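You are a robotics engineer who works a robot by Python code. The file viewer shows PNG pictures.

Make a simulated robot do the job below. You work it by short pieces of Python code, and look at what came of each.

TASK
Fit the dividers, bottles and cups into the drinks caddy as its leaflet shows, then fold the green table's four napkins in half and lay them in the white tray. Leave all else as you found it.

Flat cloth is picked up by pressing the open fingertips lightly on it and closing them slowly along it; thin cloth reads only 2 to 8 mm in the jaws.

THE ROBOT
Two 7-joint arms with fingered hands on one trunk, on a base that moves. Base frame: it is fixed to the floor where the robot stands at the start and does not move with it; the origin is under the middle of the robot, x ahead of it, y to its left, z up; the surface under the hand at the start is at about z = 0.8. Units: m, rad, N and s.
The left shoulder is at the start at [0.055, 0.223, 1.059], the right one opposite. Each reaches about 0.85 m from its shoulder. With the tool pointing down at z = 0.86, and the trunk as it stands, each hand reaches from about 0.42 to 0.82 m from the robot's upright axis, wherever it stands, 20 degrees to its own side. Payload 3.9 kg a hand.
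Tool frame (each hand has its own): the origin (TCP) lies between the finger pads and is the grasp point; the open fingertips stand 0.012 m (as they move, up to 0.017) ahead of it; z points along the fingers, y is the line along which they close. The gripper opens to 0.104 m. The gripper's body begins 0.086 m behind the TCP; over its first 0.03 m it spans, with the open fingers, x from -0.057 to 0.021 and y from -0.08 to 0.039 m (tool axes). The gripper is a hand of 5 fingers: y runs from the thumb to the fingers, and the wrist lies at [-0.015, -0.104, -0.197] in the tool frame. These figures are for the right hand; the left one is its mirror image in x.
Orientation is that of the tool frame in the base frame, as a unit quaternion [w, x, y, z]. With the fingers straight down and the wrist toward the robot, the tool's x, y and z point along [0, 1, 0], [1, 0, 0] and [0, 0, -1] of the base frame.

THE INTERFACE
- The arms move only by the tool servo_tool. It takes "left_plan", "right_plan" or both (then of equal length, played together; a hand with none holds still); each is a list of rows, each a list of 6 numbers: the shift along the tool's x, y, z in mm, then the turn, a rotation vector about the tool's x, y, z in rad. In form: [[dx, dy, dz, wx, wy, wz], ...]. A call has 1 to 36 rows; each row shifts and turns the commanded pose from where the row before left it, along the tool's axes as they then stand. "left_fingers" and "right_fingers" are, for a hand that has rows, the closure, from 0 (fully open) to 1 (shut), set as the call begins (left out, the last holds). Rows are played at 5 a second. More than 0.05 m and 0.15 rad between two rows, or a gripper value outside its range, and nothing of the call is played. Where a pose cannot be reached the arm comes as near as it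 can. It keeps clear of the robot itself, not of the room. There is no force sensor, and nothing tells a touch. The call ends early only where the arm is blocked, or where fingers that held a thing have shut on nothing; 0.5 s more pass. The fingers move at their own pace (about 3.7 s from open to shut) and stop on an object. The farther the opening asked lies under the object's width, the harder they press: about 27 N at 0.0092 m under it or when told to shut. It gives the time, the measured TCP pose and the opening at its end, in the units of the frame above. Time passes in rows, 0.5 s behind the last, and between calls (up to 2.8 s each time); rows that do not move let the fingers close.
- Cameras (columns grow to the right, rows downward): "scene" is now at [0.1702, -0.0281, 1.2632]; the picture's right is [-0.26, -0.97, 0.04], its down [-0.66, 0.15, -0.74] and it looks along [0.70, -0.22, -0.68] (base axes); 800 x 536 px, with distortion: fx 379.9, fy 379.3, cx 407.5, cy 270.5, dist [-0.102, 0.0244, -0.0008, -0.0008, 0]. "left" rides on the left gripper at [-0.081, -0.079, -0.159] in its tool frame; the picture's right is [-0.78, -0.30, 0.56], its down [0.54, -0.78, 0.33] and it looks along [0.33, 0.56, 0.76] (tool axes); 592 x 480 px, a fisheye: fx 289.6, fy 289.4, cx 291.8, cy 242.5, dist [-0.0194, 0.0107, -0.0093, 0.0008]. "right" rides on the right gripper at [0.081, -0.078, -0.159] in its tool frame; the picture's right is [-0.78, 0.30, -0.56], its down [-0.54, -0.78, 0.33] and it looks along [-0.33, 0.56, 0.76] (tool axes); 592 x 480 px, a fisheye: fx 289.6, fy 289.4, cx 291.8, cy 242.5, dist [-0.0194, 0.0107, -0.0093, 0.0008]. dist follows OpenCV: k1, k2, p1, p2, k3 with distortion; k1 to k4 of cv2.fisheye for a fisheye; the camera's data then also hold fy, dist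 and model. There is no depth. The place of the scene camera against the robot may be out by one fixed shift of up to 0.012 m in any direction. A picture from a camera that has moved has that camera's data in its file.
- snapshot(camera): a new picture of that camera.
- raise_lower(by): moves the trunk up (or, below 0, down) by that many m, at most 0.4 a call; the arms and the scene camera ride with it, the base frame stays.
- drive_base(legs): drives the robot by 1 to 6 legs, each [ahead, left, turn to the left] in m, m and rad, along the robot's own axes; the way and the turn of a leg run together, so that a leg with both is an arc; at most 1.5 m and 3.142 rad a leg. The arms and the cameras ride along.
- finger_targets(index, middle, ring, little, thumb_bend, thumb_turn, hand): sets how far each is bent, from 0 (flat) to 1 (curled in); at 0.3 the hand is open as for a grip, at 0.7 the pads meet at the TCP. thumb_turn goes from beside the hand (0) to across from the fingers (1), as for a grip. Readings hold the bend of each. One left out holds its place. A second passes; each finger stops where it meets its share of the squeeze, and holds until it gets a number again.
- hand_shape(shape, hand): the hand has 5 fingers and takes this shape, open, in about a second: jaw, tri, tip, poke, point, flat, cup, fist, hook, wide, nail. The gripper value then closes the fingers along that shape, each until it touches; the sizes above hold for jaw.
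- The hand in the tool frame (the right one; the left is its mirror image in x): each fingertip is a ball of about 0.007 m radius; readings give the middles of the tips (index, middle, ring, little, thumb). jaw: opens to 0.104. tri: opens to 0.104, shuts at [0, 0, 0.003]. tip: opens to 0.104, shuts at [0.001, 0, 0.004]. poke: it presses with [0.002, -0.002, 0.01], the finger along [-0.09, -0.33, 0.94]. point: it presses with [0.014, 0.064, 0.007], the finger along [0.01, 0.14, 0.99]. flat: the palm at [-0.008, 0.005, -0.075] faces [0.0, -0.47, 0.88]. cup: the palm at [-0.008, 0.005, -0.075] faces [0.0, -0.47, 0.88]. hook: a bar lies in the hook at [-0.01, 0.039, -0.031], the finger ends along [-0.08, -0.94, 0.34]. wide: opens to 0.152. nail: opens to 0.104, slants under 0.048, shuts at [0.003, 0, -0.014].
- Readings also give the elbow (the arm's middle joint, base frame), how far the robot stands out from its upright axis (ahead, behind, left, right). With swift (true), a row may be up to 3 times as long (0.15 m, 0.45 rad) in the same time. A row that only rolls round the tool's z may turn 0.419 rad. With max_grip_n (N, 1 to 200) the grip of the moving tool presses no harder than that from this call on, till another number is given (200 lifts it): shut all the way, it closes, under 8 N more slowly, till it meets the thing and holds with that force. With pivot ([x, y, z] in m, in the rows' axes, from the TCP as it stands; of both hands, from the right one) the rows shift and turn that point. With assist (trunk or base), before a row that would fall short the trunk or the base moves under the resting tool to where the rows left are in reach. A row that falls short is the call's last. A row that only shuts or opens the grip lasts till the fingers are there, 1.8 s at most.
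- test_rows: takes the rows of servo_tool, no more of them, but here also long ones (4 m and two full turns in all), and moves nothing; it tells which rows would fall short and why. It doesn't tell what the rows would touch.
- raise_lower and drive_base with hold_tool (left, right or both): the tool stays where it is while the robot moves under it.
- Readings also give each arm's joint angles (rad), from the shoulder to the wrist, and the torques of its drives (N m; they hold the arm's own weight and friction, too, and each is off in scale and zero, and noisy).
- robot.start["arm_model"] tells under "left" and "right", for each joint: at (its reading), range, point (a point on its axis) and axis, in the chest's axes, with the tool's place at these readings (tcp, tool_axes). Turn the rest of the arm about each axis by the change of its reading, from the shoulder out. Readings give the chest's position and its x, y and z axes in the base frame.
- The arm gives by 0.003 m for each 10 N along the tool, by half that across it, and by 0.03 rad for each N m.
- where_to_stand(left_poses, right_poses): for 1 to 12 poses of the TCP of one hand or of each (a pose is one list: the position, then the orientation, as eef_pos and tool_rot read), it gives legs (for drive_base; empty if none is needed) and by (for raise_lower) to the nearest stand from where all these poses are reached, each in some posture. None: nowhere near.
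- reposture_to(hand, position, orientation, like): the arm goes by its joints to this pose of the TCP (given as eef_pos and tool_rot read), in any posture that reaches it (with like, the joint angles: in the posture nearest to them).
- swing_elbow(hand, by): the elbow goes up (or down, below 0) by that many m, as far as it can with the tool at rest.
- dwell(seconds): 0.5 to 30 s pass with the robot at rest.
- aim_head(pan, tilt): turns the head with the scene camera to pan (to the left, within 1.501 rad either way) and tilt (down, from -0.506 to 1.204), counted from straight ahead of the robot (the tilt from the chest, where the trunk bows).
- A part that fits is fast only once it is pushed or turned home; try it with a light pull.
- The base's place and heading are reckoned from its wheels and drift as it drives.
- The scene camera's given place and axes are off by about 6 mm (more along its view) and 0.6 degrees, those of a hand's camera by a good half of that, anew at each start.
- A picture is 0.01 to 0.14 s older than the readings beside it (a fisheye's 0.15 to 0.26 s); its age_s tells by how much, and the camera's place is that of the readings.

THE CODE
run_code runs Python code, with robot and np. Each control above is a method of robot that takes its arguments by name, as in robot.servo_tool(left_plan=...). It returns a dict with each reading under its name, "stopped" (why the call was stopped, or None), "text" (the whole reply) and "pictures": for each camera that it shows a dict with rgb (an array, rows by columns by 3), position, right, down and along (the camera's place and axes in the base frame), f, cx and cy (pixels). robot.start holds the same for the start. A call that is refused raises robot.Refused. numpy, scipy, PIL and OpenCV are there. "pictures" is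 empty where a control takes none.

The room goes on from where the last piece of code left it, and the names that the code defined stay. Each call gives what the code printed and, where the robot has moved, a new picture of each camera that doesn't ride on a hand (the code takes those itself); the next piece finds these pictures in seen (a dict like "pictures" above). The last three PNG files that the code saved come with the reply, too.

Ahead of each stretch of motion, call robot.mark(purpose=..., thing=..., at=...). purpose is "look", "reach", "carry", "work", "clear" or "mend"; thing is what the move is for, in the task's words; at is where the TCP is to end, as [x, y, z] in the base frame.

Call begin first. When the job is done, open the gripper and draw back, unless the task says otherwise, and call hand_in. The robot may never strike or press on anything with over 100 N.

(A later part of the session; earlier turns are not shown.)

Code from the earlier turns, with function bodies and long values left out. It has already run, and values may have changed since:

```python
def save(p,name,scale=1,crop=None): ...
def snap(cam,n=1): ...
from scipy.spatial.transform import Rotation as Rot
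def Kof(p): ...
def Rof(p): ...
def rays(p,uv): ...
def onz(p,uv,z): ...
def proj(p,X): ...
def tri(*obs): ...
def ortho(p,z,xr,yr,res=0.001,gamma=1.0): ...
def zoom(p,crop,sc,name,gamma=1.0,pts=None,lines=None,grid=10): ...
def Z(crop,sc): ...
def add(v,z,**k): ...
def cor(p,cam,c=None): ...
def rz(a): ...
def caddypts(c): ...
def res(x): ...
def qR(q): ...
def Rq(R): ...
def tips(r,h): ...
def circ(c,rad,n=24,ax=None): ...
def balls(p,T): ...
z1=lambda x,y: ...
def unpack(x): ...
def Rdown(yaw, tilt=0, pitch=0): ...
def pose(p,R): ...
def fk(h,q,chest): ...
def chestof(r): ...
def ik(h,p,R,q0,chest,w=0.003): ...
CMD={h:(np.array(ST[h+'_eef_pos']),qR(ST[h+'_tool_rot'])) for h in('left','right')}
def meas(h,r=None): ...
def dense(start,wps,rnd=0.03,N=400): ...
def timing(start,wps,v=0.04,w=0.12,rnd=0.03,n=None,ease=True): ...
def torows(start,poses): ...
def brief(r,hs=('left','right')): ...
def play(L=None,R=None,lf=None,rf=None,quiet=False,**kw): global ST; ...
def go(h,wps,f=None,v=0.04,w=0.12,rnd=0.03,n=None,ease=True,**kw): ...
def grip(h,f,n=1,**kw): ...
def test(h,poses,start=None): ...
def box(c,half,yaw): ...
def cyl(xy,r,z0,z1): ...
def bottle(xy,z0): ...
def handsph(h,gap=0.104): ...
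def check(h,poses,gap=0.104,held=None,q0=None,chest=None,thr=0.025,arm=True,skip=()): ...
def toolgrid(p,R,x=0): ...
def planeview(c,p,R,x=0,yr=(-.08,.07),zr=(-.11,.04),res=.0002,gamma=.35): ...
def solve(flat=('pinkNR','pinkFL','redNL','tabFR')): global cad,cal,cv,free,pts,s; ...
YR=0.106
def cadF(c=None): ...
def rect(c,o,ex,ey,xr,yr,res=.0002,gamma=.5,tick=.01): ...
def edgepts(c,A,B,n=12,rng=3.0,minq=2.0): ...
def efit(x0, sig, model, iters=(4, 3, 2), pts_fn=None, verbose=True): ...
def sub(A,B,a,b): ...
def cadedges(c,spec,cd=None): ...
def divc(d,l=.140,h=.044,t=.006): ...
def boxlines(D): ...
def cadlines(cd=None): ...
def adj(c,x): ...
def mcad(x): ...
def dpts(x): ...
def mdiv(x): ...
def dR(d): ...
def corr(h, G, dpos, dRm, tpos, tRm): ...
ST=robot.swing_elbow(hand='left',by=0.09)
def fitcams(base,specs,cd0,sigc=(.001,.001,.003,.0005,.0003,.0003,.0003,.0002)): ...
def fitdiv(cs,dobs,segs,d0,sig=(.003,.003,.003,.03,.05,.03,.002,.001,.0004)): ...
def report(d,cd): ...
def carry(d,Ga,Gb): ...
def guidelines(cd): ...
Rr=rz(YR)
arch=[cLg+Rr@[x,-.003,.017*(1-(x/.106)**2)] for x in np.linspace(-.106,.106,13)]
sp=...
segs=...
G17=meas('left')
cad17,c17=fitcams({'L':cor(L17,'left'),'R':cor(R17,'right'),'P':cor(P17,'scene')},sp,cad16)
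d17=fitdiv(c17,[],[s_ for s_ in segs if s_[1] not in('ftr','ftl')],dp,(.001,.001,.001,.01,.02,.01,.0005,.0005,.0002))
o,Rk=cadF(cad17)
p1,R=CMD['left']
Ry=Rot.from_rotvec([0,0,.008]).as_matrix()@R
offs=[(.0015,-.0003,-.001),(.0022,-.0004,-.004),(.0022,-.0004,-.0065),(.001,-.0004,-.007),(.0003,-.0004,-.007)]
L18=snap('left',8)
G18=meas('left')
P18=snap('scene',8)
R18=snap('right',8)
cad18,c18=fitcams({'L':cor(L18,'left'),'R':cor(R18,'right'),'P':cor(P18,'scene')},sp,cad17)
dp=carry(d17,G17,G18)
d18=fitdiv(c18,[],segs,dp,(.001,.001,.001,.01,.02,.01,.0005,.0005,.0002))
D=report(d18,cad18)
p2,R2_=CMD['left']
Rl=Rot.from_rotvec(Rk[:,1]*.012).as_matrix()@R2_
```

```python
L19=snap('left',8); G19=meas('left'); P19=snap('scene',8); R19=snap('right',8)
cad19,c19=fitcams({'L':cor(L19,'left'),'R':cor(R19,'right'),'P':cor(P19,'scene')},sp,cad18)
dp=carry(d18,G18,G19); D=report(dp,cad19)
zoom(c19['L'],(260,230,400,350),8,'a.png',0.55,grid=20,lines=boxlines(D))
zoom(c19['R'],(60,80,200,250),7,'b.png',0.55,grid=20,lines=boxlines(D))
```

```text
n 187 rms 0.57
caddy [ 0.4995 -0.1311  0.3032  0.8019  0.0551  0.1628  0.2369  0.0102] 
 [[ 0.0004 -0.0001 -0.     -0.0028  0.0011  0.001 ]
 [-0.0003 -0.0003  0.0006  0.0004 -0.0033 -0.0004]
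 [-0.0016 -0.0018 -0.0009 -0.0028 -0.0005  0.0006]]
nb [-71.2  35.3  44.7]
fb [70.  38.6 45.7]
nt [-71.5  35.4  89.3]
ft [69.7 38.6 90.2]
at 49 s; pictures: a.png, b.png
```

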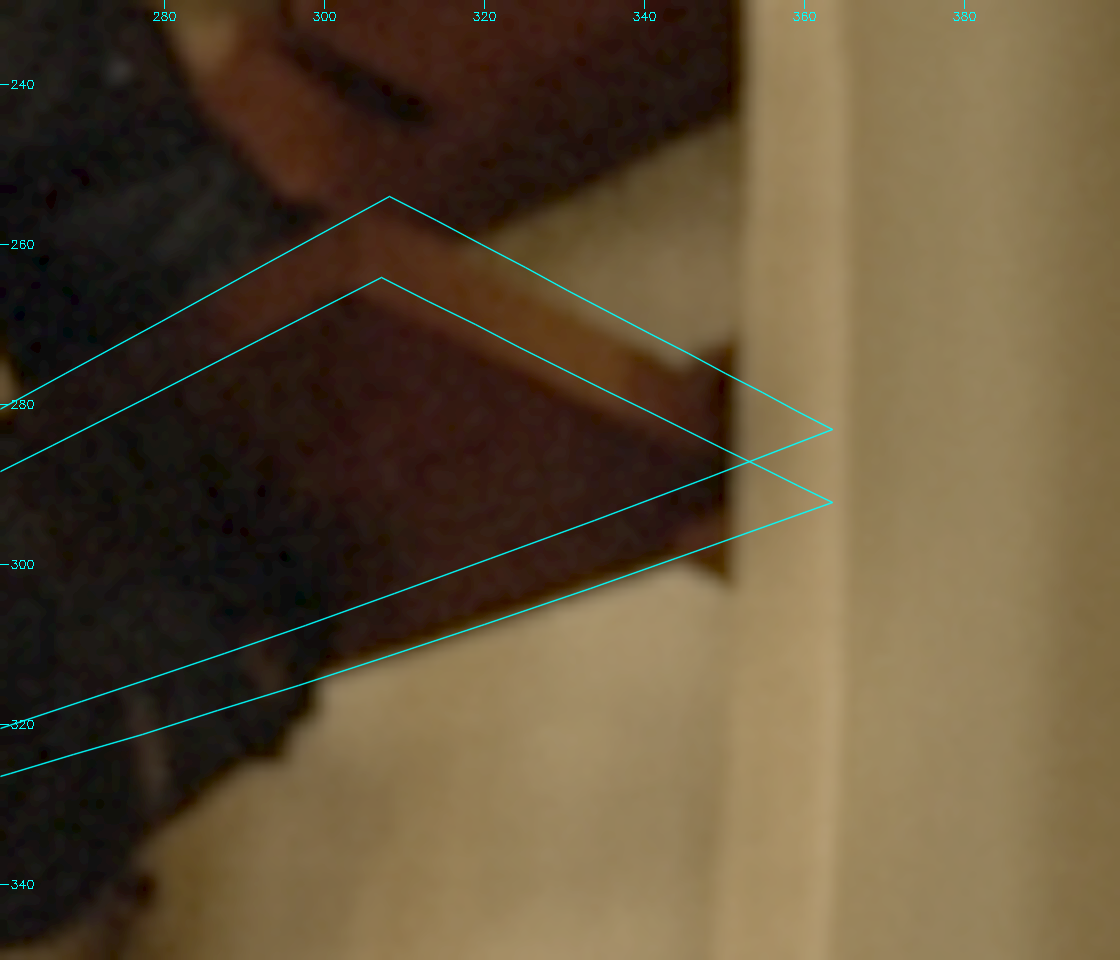

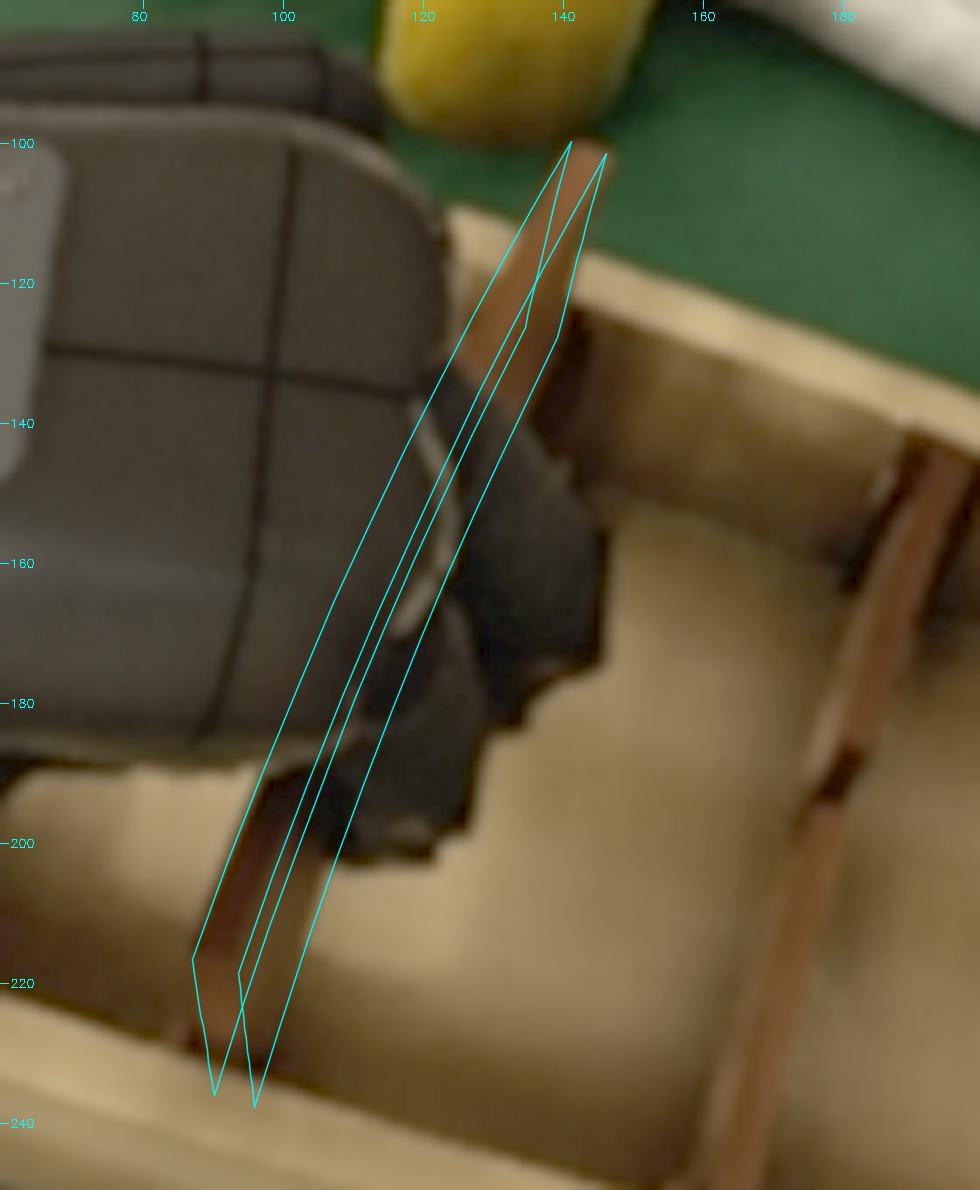

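```python
p3,R3=CMD['left']; p3=p3+Rk@[.0008,0,0]; R3=Rot.from_rotvec([0,0,-.008]).as_matrix()@R3
robot.mark(purpose='work',thing='second short divider',at=[float(x) for x in p3-[0,0,.027]])
play(L=[(p3-[0,0,z],R3) for z in(.003,.008,.014,.020,.025,.027)])
La=snap('left',3); Ra=snap('right',3)
zoom(cor(La,'left'),(200,170,450,420),4,'a.png',0.5,grid=20)
zoom(cor(Ra,'right'),(0,90,270,310),4,'b.png',0.55,grid=20)
```

```text
left pos [ 0.4618 -0.1057  0.8395] err mm [-1.2  1.1  2.1] rot err [ 0.001 -0.    -0.003] gap 0.0006 elbow [0.371, 0.307, 1.031] 
   q [1.653, 0.319, -1.71, 2.039, 0.478, -1.033, 1.038] tq [15.24, -0.56, 4.68, 1.33, -0.85, 0.13, -0.07]
at 51 s; pictures: scene, a.png, b.png
```

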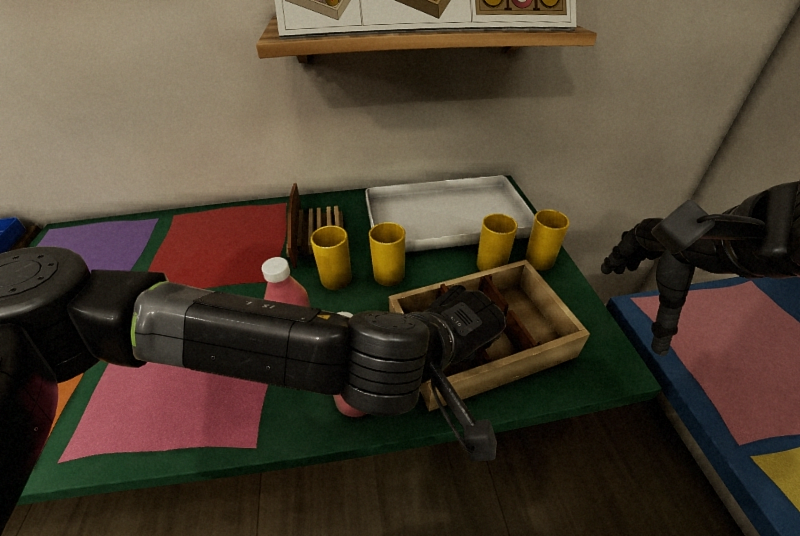

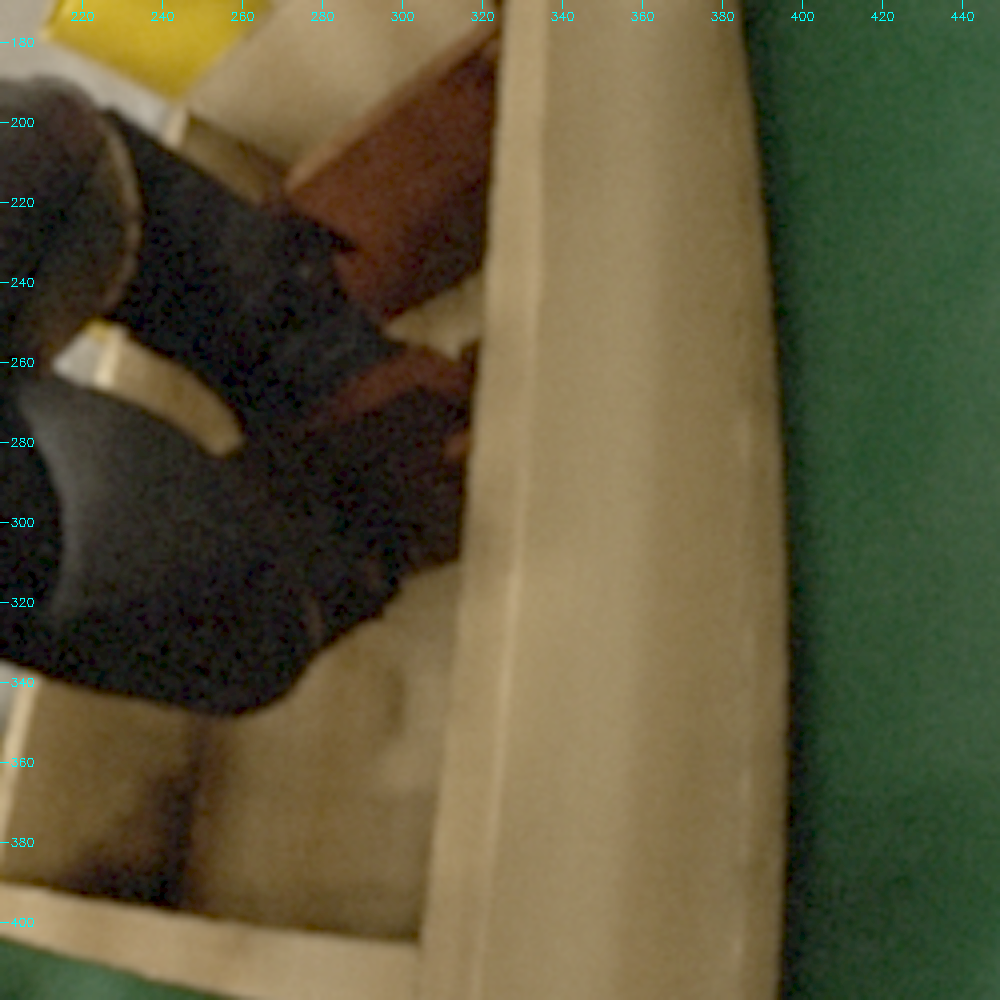

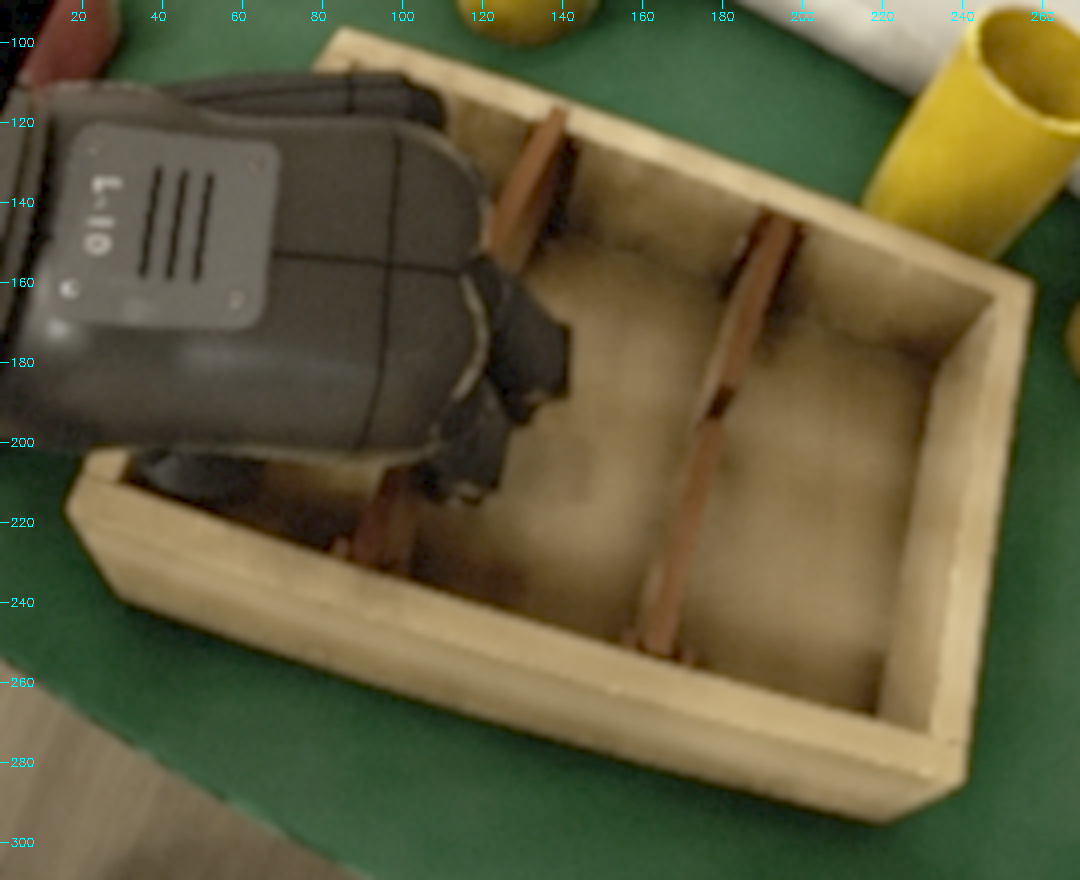

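```python
robot.mark(purpose='clear',thing='second short divider',at=[float(x) for x in CMD['left'][0]+[0,0,.06]])
grip('left',0.82)
Ra=snap('right',3); zoom(cor(Ra,'right'),(0,90,270,310),4,'b.png',0.55,grid=20)
cLg=np.array([.765,.1857,.855])
for tl,dx in((.45,0),(.45,-.012),(.5,0),(.55,0)):
    RL=Rdown(YR-np.pi/2,tl); gL=cLg+Rr@[dx,0,0]; gL[2]=.853
    p,R=CMD['left']
    ps=timing(CMD['left'],[(p+[0,0,.055],R),([.53,-.04,.96],None),([.66,.15,.955],RL),(gL+[0,0,.06],RL),(gL,RL)],rnd=.025)
    print(tl,dx,test('left',ps).split('\n')[0])
    q=check('left',ps,.016,skip=('caddy',))
```

```text
left pos [ 0.4617 -0.1055  0.8393] err mm [-1.3  1.3  1.9] rot err [-0.     0.001 -0.003] gap 0.0203 elbow [0.371, 0.307, 1.031] 
   q [1.653, 0.319, -1.71, 2.039, 0.48, -1.033, 1.038] tq [15.91, -0.14, 5.57, 1.29, -0.96, 0.17, -0.14]
0.45 0 every row is in reach
left 17 rows; close: {('b2', 'wrist'): (0.0223, 0), ('b2', 'arm'): (0.0241, 0)} ik err 0.0003 q [ 1.67  0.2  -1.33  0.23  1.99 -1.13 -1.75] elbow [0.3793 0.2696 1.0433]
0.45 -0.012 every row is in reach
left 16 rows; close: {('b2', 'wrist'): (0.0226, 0), ('b2', 'arm'): (0.0246, 0)} ik err 0.0001 q [ 1.64  0.34 -1.36  0.53  1.96 -1.06 -1.59] elbow [0.369  0.3146 1.0351]
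0.5 0 every row is in reach
left 17 rows; close: {('b2', 'wrist'): (0.0223, 0), ('b2', 'arm'): (0.0241, 0)} ik err 0.0001 q [ 1.64  0.32 -1.36  0.48  1.97 -1.03 -1.65] elbow [0.3711 0.307  1.0343]
0.55 0 every row is in reach
left 17 rows; close: {('b2', 'wrist'): (0.0223, 0), ('b2', 'arm'): (0.0241, 0)} ik err 0.0001 q [ 1.62  0.38 -1.38  0.61  1.96 -0.95 -1.62] elbow [0.3648 0.3268 1.0298]
at 52 s; pictures: scene, b.png
```

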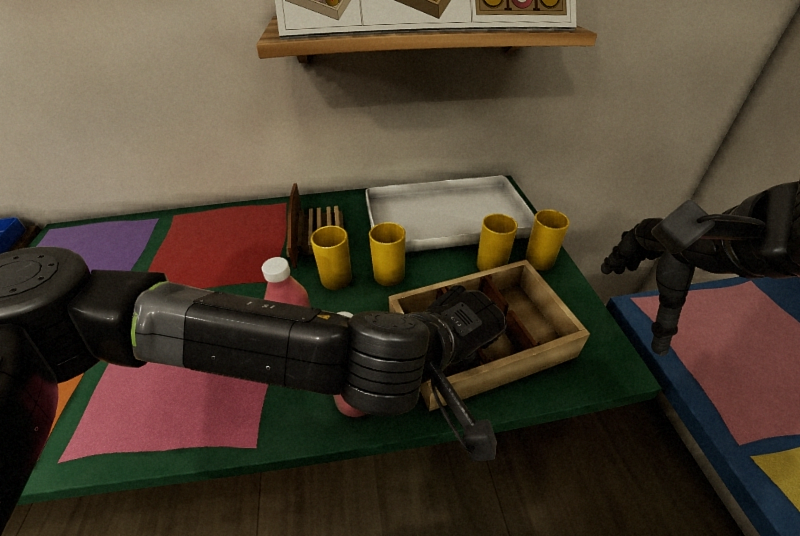

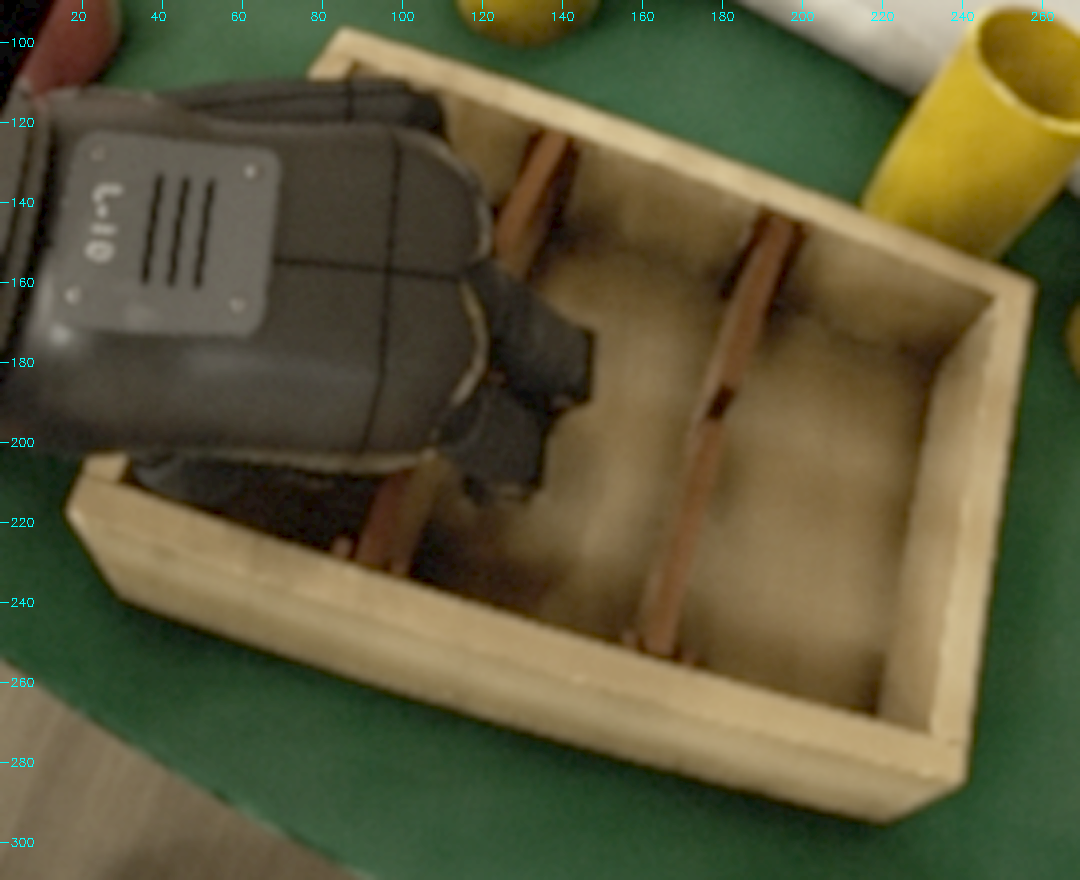

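```python
RL=Rot.from_rotvec(Rr[:,0]*-.05).as_matrix()@Rdown(YR-np.pi/2,.45); gL=cLg+Rr@[-.008,-.0005,0]; gL[2]=.854
p,R=CMD['left']
ps=timing(CMD['left'],[(p+[0,0,.055],R),([.53,-.04,.96],None),([.66,.15,.955],RL),(gL+[0,0,.06],RL),(gL+[0,0,.006],RL)],rnd=.025)
pr=timing(CMD['right'],[([.45,-.46,.975],Rdown(.9))],n=len(ps))
check('right',pr); print(test('right',pr).split('\n')[0]); print(test('left',ps).split('\n')[0])
robot.mark(purpose='reach',thing='long divider',at=[float(x) for x in gL])
play(L=ps[:-3],R=pr[:len(ps)-3] if False else timing(CMD['right'],[([.45,-.46,.975],Rdown(.9))],n=len(ps)-3),lf=0.76) if False else None
ps=timing(CMD['left'],[(p+[0,0,.055],R),([.53,-.04,.96],None),([.66,.15,.955],RL),(gL+[0,0,.06],RL),(gL,RL)],rnd=.025)
ps=ps[:-3]+timing(ps[-4],[(gL,RL)],v=.012)
pr=timing(CMD['right'],[([.45,-.46,.975],Rdown(.9))],n=len(ps)-3)
play(L=ps,R=pr,lf=0.78)
```

```text
right 16 rows; close: {} ik err 0.0000 q [-0.12  1.81  0.38  1.51  2.3  -1.27 -0.92] elbow [ 0.0962 -0.54    1.135 ]
every row is in reach
every row is in reach
left pos [0.7567 0.1848 0.8555] err mm [-0.4  0.4  1.5] rot err [-0.001  0.    -0.001] gap 0.0238 elbow [0.369, 0.316, 1.036] 
   q [1.639, 0.346, -1.361, 0.501, 2.032, -1.063, -1.639] tq [21.96, 0.51, 2.47, 1.6, 0.45, 0.33, -0.14]
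right pos [ 0.4493 -0.4591  0.9776] err mm [-0.7  0.9  2.6] rot err [-0.003 -0.003 -0.004] gap 0.1037 elbow [0.092, -0.54, 1.135] 
   q [-0.08, 1.805, 0.36, 1.527, 2.286, -1.269, -0.904] tq [8.56, 13.0, 7.18, -1.25, 0.4, 0.45, 0.07]
at 58 s; pictures: scene
```

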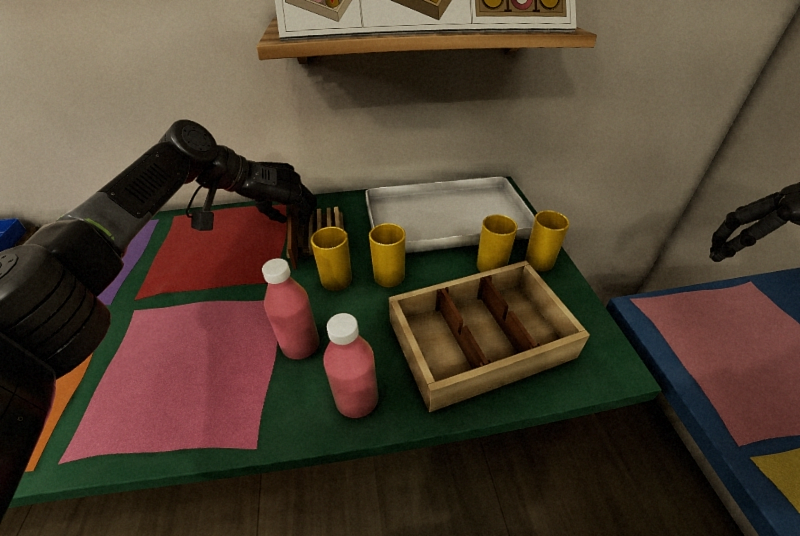

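```python
L20=snap('left',6); G20=meas('left'); P20=snap('scene',8); R20=snap('right',8)
zoom(cor(L20,'left'),(190,190,470,430),5,'a.png',0.5,grid=20,lines=[arch])
zoom(cor(P20,'scene'),(380,250,600,420),6,'b.png',0.55)
save(R20,'c.png',2)
```

```text
at 58 s; pictures: a.png, b.png, c.png
```

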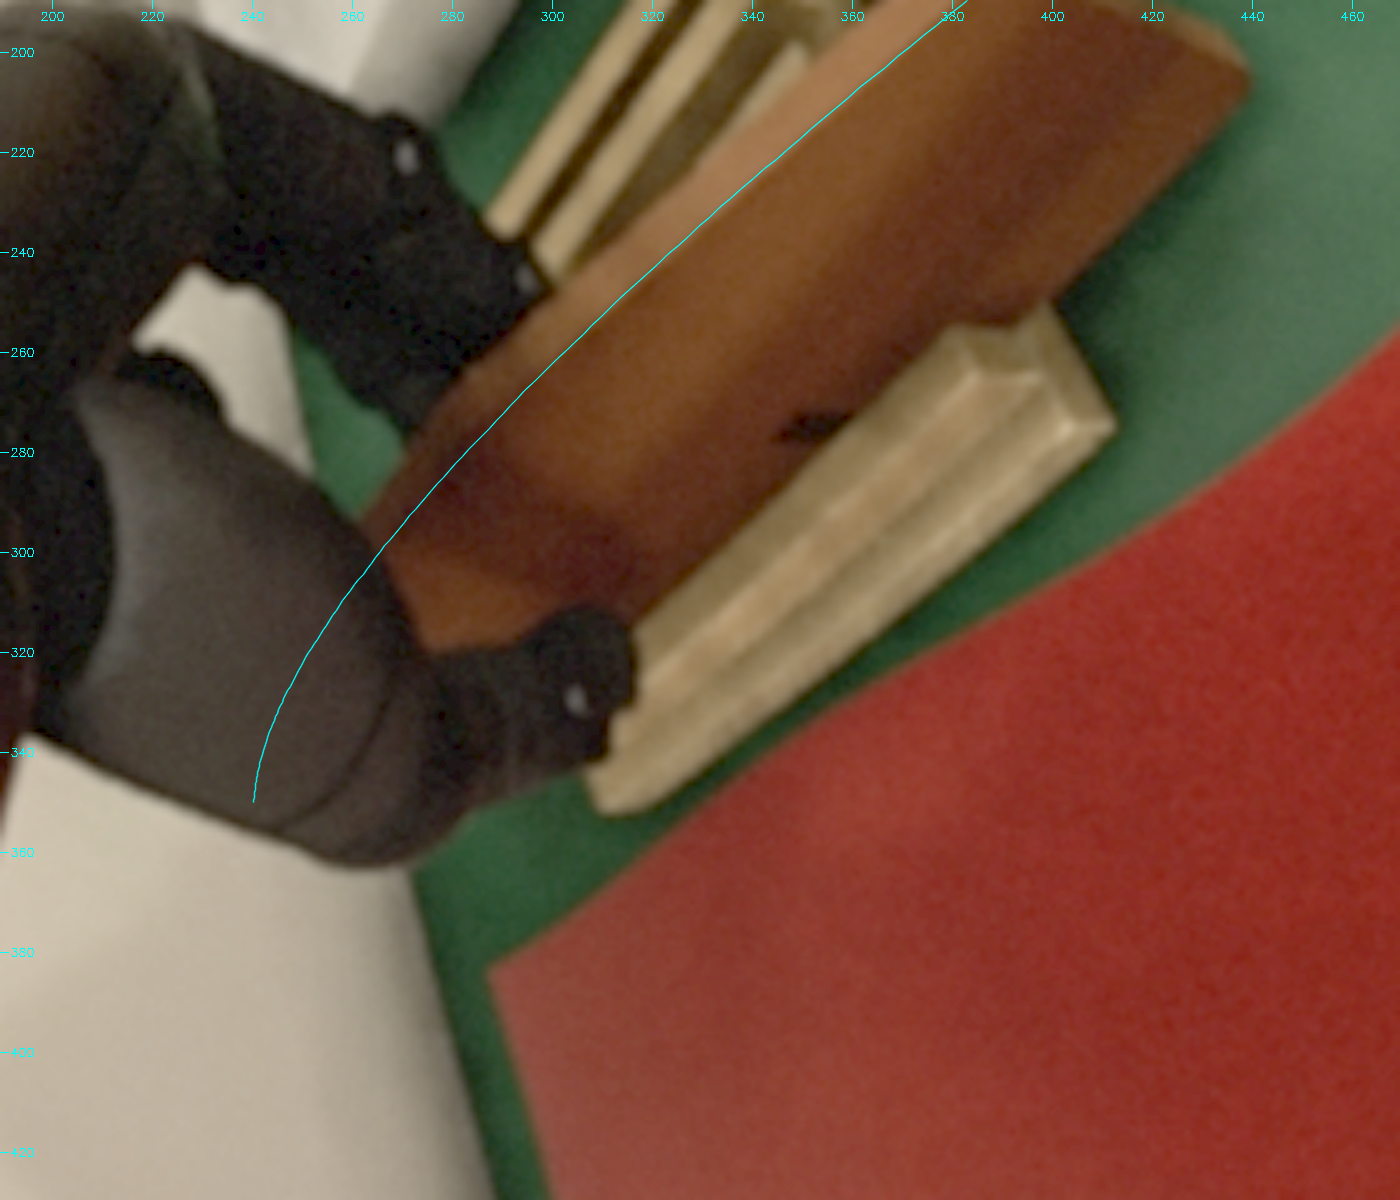

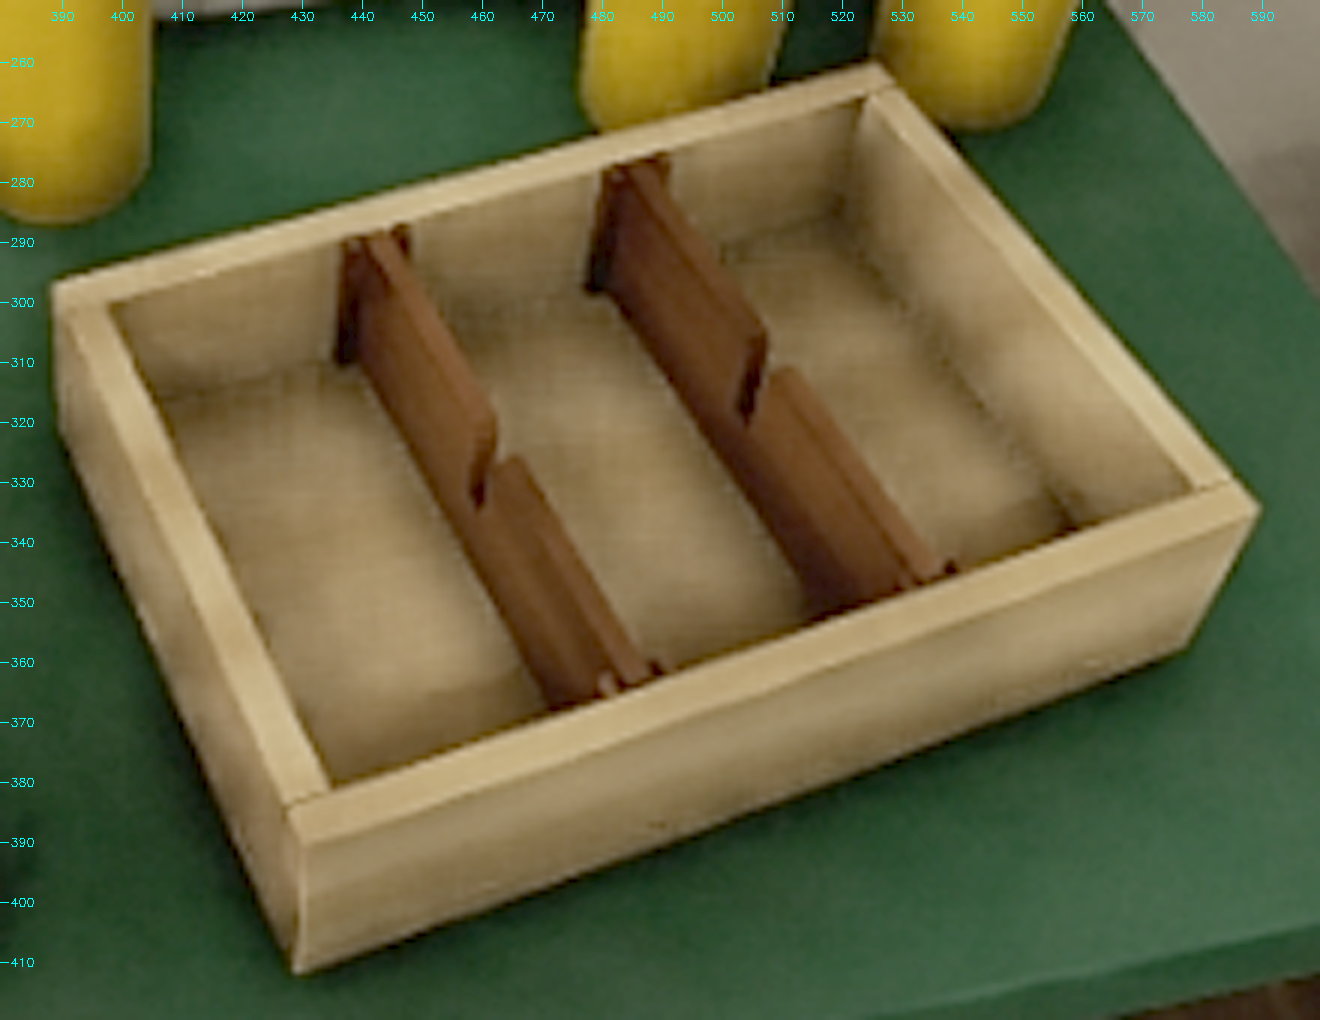

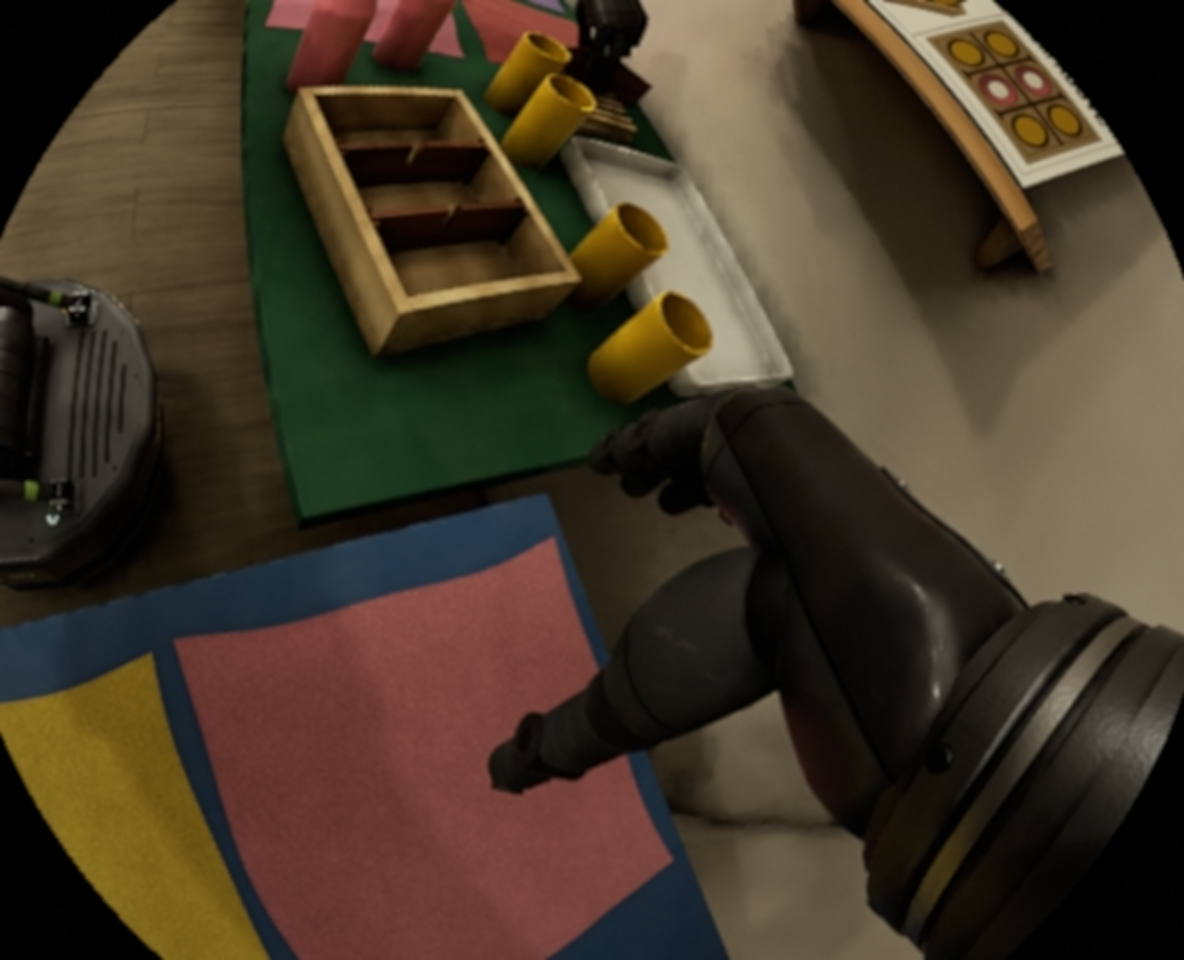

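```python
spP=[('iNR','iNL',.03,.97,14),('oNR','oFR',.03,.97,10),('iNR','iFR',.03,.97,10),('bNR','bNL',.05,.95,8),('oFR','oFL',.03,.97,12),('iFR','iFL',.03,.97,10),('bNL','bFL',.1,.9,8),('iNL','iFL',.03,.97,10)]
spR=[('iNR','iNL',.03,.97,14),('oNR','oFR',.03,.97,10),('iNR','iFR',.03,.97,10),('bNR','bNL',.05,.95,8),('bNR','bFR',.05,.95,8),('oFR','oFL',.25,.97,12),('iFR','iFL',.03,.97,10),('oNL','oFL',.1,.9,8),('iNL','iFL',.03,.97,10)]
cad20,c20=fitcams({'R':cor(R20,'right'),'P':cor(P20,'scene')},{'R':spR,'P':spP},cad19)
o,Rk=cadF(cad19)
Q=lambda a:rz(a)@RL
dy=cad19[2]+np.pi/2-YR
pf=o+Rk@[0,-.008,0]; pf[2]=.915
heldL=(np.array([RL.T@(Rr@[x+.008,0,z]) for x in np.linspace(-.103,.103,13) for z in(-.041,-.002)]),.004)
ps=timing(CMD['left'],[(gL+[0,0,.035],RL)],v=.015)
ps=ps[:-1]+timing(ps[-2],[(gL+[-.005,0,.06],RL),(gL+[-.03,0,.112],RL),([.655,.07,.97],Q(.45)),([.555,-.075,.965],Q(1.25)),(pf+[0,0,.025],Q(dy)),(pf,Q(dy))],rnd=.025)
check('left',ps+[(pf-[0,0,.06],Q(dy))],.006,held=heldL); print(test('left',ps+[(pf-[0,0,.06],Q(dy))]))
```

```text
n 171 rms 0.43
caddy [ 0.4994 -0.1312  0.3034  0.802   0.0551  0.1629  0.2368  0.0103] 
 [[-0.0007  0.0003  0.0006 -0.0004 -0.0008 -0.0022]
 [-0.0003 -0.0019 -0.0006 -0.0034 -0.002   0.0005]]
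left 25 rows; close: {('table', 'held'): (0.007, 24), ('caddy', 'held'): (-0.015, 24), ('caddy', 'fing'): (-0.0167, 24), ('caddy', 'thumb'): (-0.0142, 24)} ik err 0.0186 q [ 1.67 -0.38 -1.57  1.07  0.83 -1.97  1.46] elbow [0.3514 0.0819 1.0421]
left hand would fall short: row 22, 23, 24, 25 (row 22: the arm would meet the robot's body; short by 0.013 m and 0.07 rad; no clear posture reaches the last pose from here; it does with the base -0.071 m ahead and -0.071 to the left; it does with the tool turned by [-0.122, -0.209, -0.087] rad about the base axes; with assist the robot looks for a place from which the rows are in reach)
left fingertips at the last pose, as now bent (base frame): [[0.52, -0.138, 0.85], [0.515, -0.123, 0.858], [0.491, -0.142, 0.916], [0.486, -0.135, 0.928], [0.482, -0.142, 0.854]]
at 58 s; pictures: scene
```

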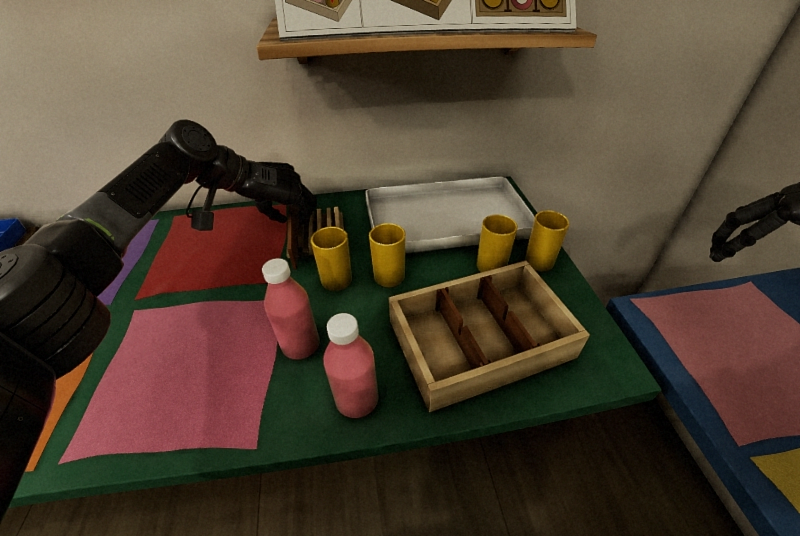

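```python
dy=cad19[2]-np.pi/2-YR
pf=o+Rk@[0,.008,0]; pf[2]=.915
ps=timing(CMD['left'],[(gL+[0,0,.035],RL)],v=.015)
ps=ps[:-1]+timing(ps[-2],[(gL+[-.005,0,.06],RL),(gL+[-.03,0,.112],RL),([.645,.055,.97],Q(-.35)),([.545,-.075,.965],Q(-1.0)),(pf+[0,0,.025],Q(dy)),(pf,Q(dy))],rnd=.025)
check('left',ps+[(pf-[0,0,.06],Q(dy))],.006,held=heldL); print(test('left',ps+[(pf-[0,0,.06],Q(dy))]))
```

```text
left 22 rows; close: {('table', 'held'): (0.007, 21), ('caddy', 'held'): (-0.015, 21), ('caddy', 'fing'): (-0.0167, 21), ('caddy', 'thumb'): (-0.0142, 21), ('b1', 'arm'): (0.0208, 21)} ik err 0.0000 q [ 1.59  0.   -1.38  0.92  2.15 -1.52 -2.08] elbow [0.3804 0.2034 1.0182]
every row is in reach
left fingertips at the last pose, as now bent (base frame): [[0.476, -0.122, 0.85], [0.481, -0.137, 0.857], [0.505, -0.118, 0.916], [0.51, -0.125, 0.928], [0.514, -0.118, 0.854]]
at 58 s; pictures: scene
```

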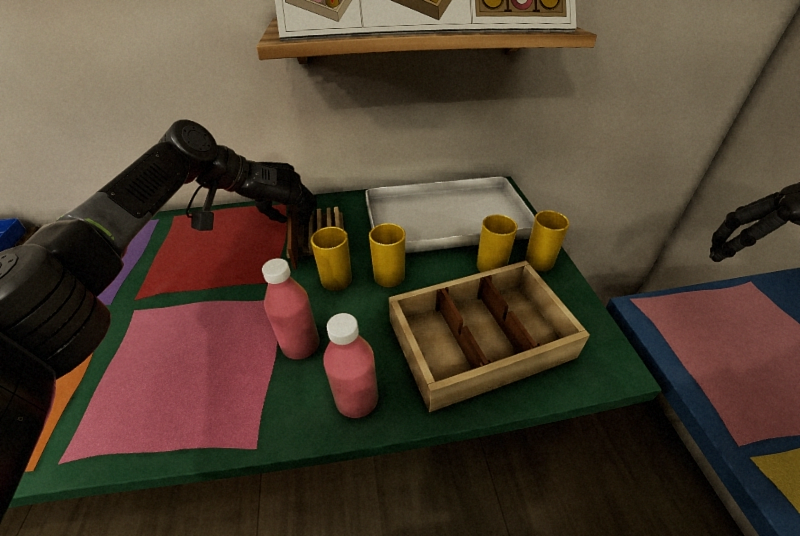

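```python
grip('left',0.99); print(ST['left_fingertips'])
robot.mark(purpose='carry',thing='long divider',at=[float(x) for x in pf-[0,0,.06]])
play(L=ps); print(ST['left_fingertips'])
```

```text
left pos [0.7567 0.1844 0.8553] err mm [-0.4  0.   1.3] rot err [-0.     0.    -0.003] gap 0.0006 elbow [0.369, 0.316, 1.036] 
   q [1.639, 0.346, -1.361, 0.501, 2.032, -1.063, -1.639] tq [21.75, 0.82, 2.49, 1.23, 0.42, 0.38, -0.18]
[[-0.0105, 0.006, 0.0042], [0.0091, 0.0068, 0.004], [0.0252, -0.0077, -0.0591], [0.0363, -0.0084, -0.0661], [0.0002, -0.0095, 0.002]]
left pos [ 0.4955 -0.1223  0.9162] err mm [-1.6  1.2  1.2] rot err [ 0.004  0.002 -0.005] gap 0.0006 elbow [0.383, 0.208, 1.055] 
   q [1.707, 0.012, -1.37, 0.941, 2.234, -1.573, -2.005] tq [19.95, 0.02, 4.19, 1.57, 0.67, 0.13, -0.09]
[[-0.0081, 0.0053, 0.0042], [0.0101, 0.0065, 0.0047], [0.0247, -0.0037, -0.0658], [0.0367, -0.0065, -0.0698], [0.0043, -0.007, 0.0018]]
at 64 s; pictures: scene
```

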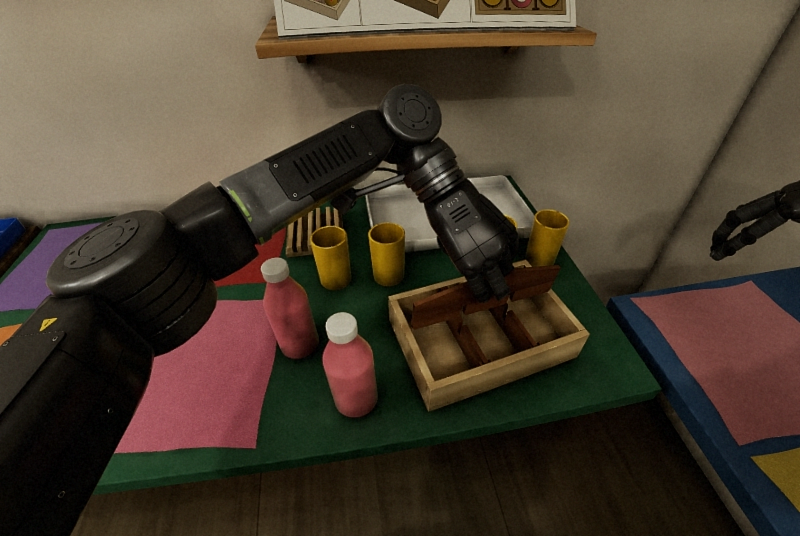

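```python
L21=snap('left',8); G21=meas('left'); P21=snap('scene',8); R21=snap('right',8)
zoom(cor(L21,'left'),(190,120,520,460),4,'a.png',0.55,grid=20)
zoom(cor(R21,'right'),(130,0,310,190),7,'b.png',0.55,grid=20)
zoom(cor(P21,'scene'),(380,240,600,420),6,'c.png',0.55)
```

```text
at 64 s; pictures: a.png, b.png, c.png
```

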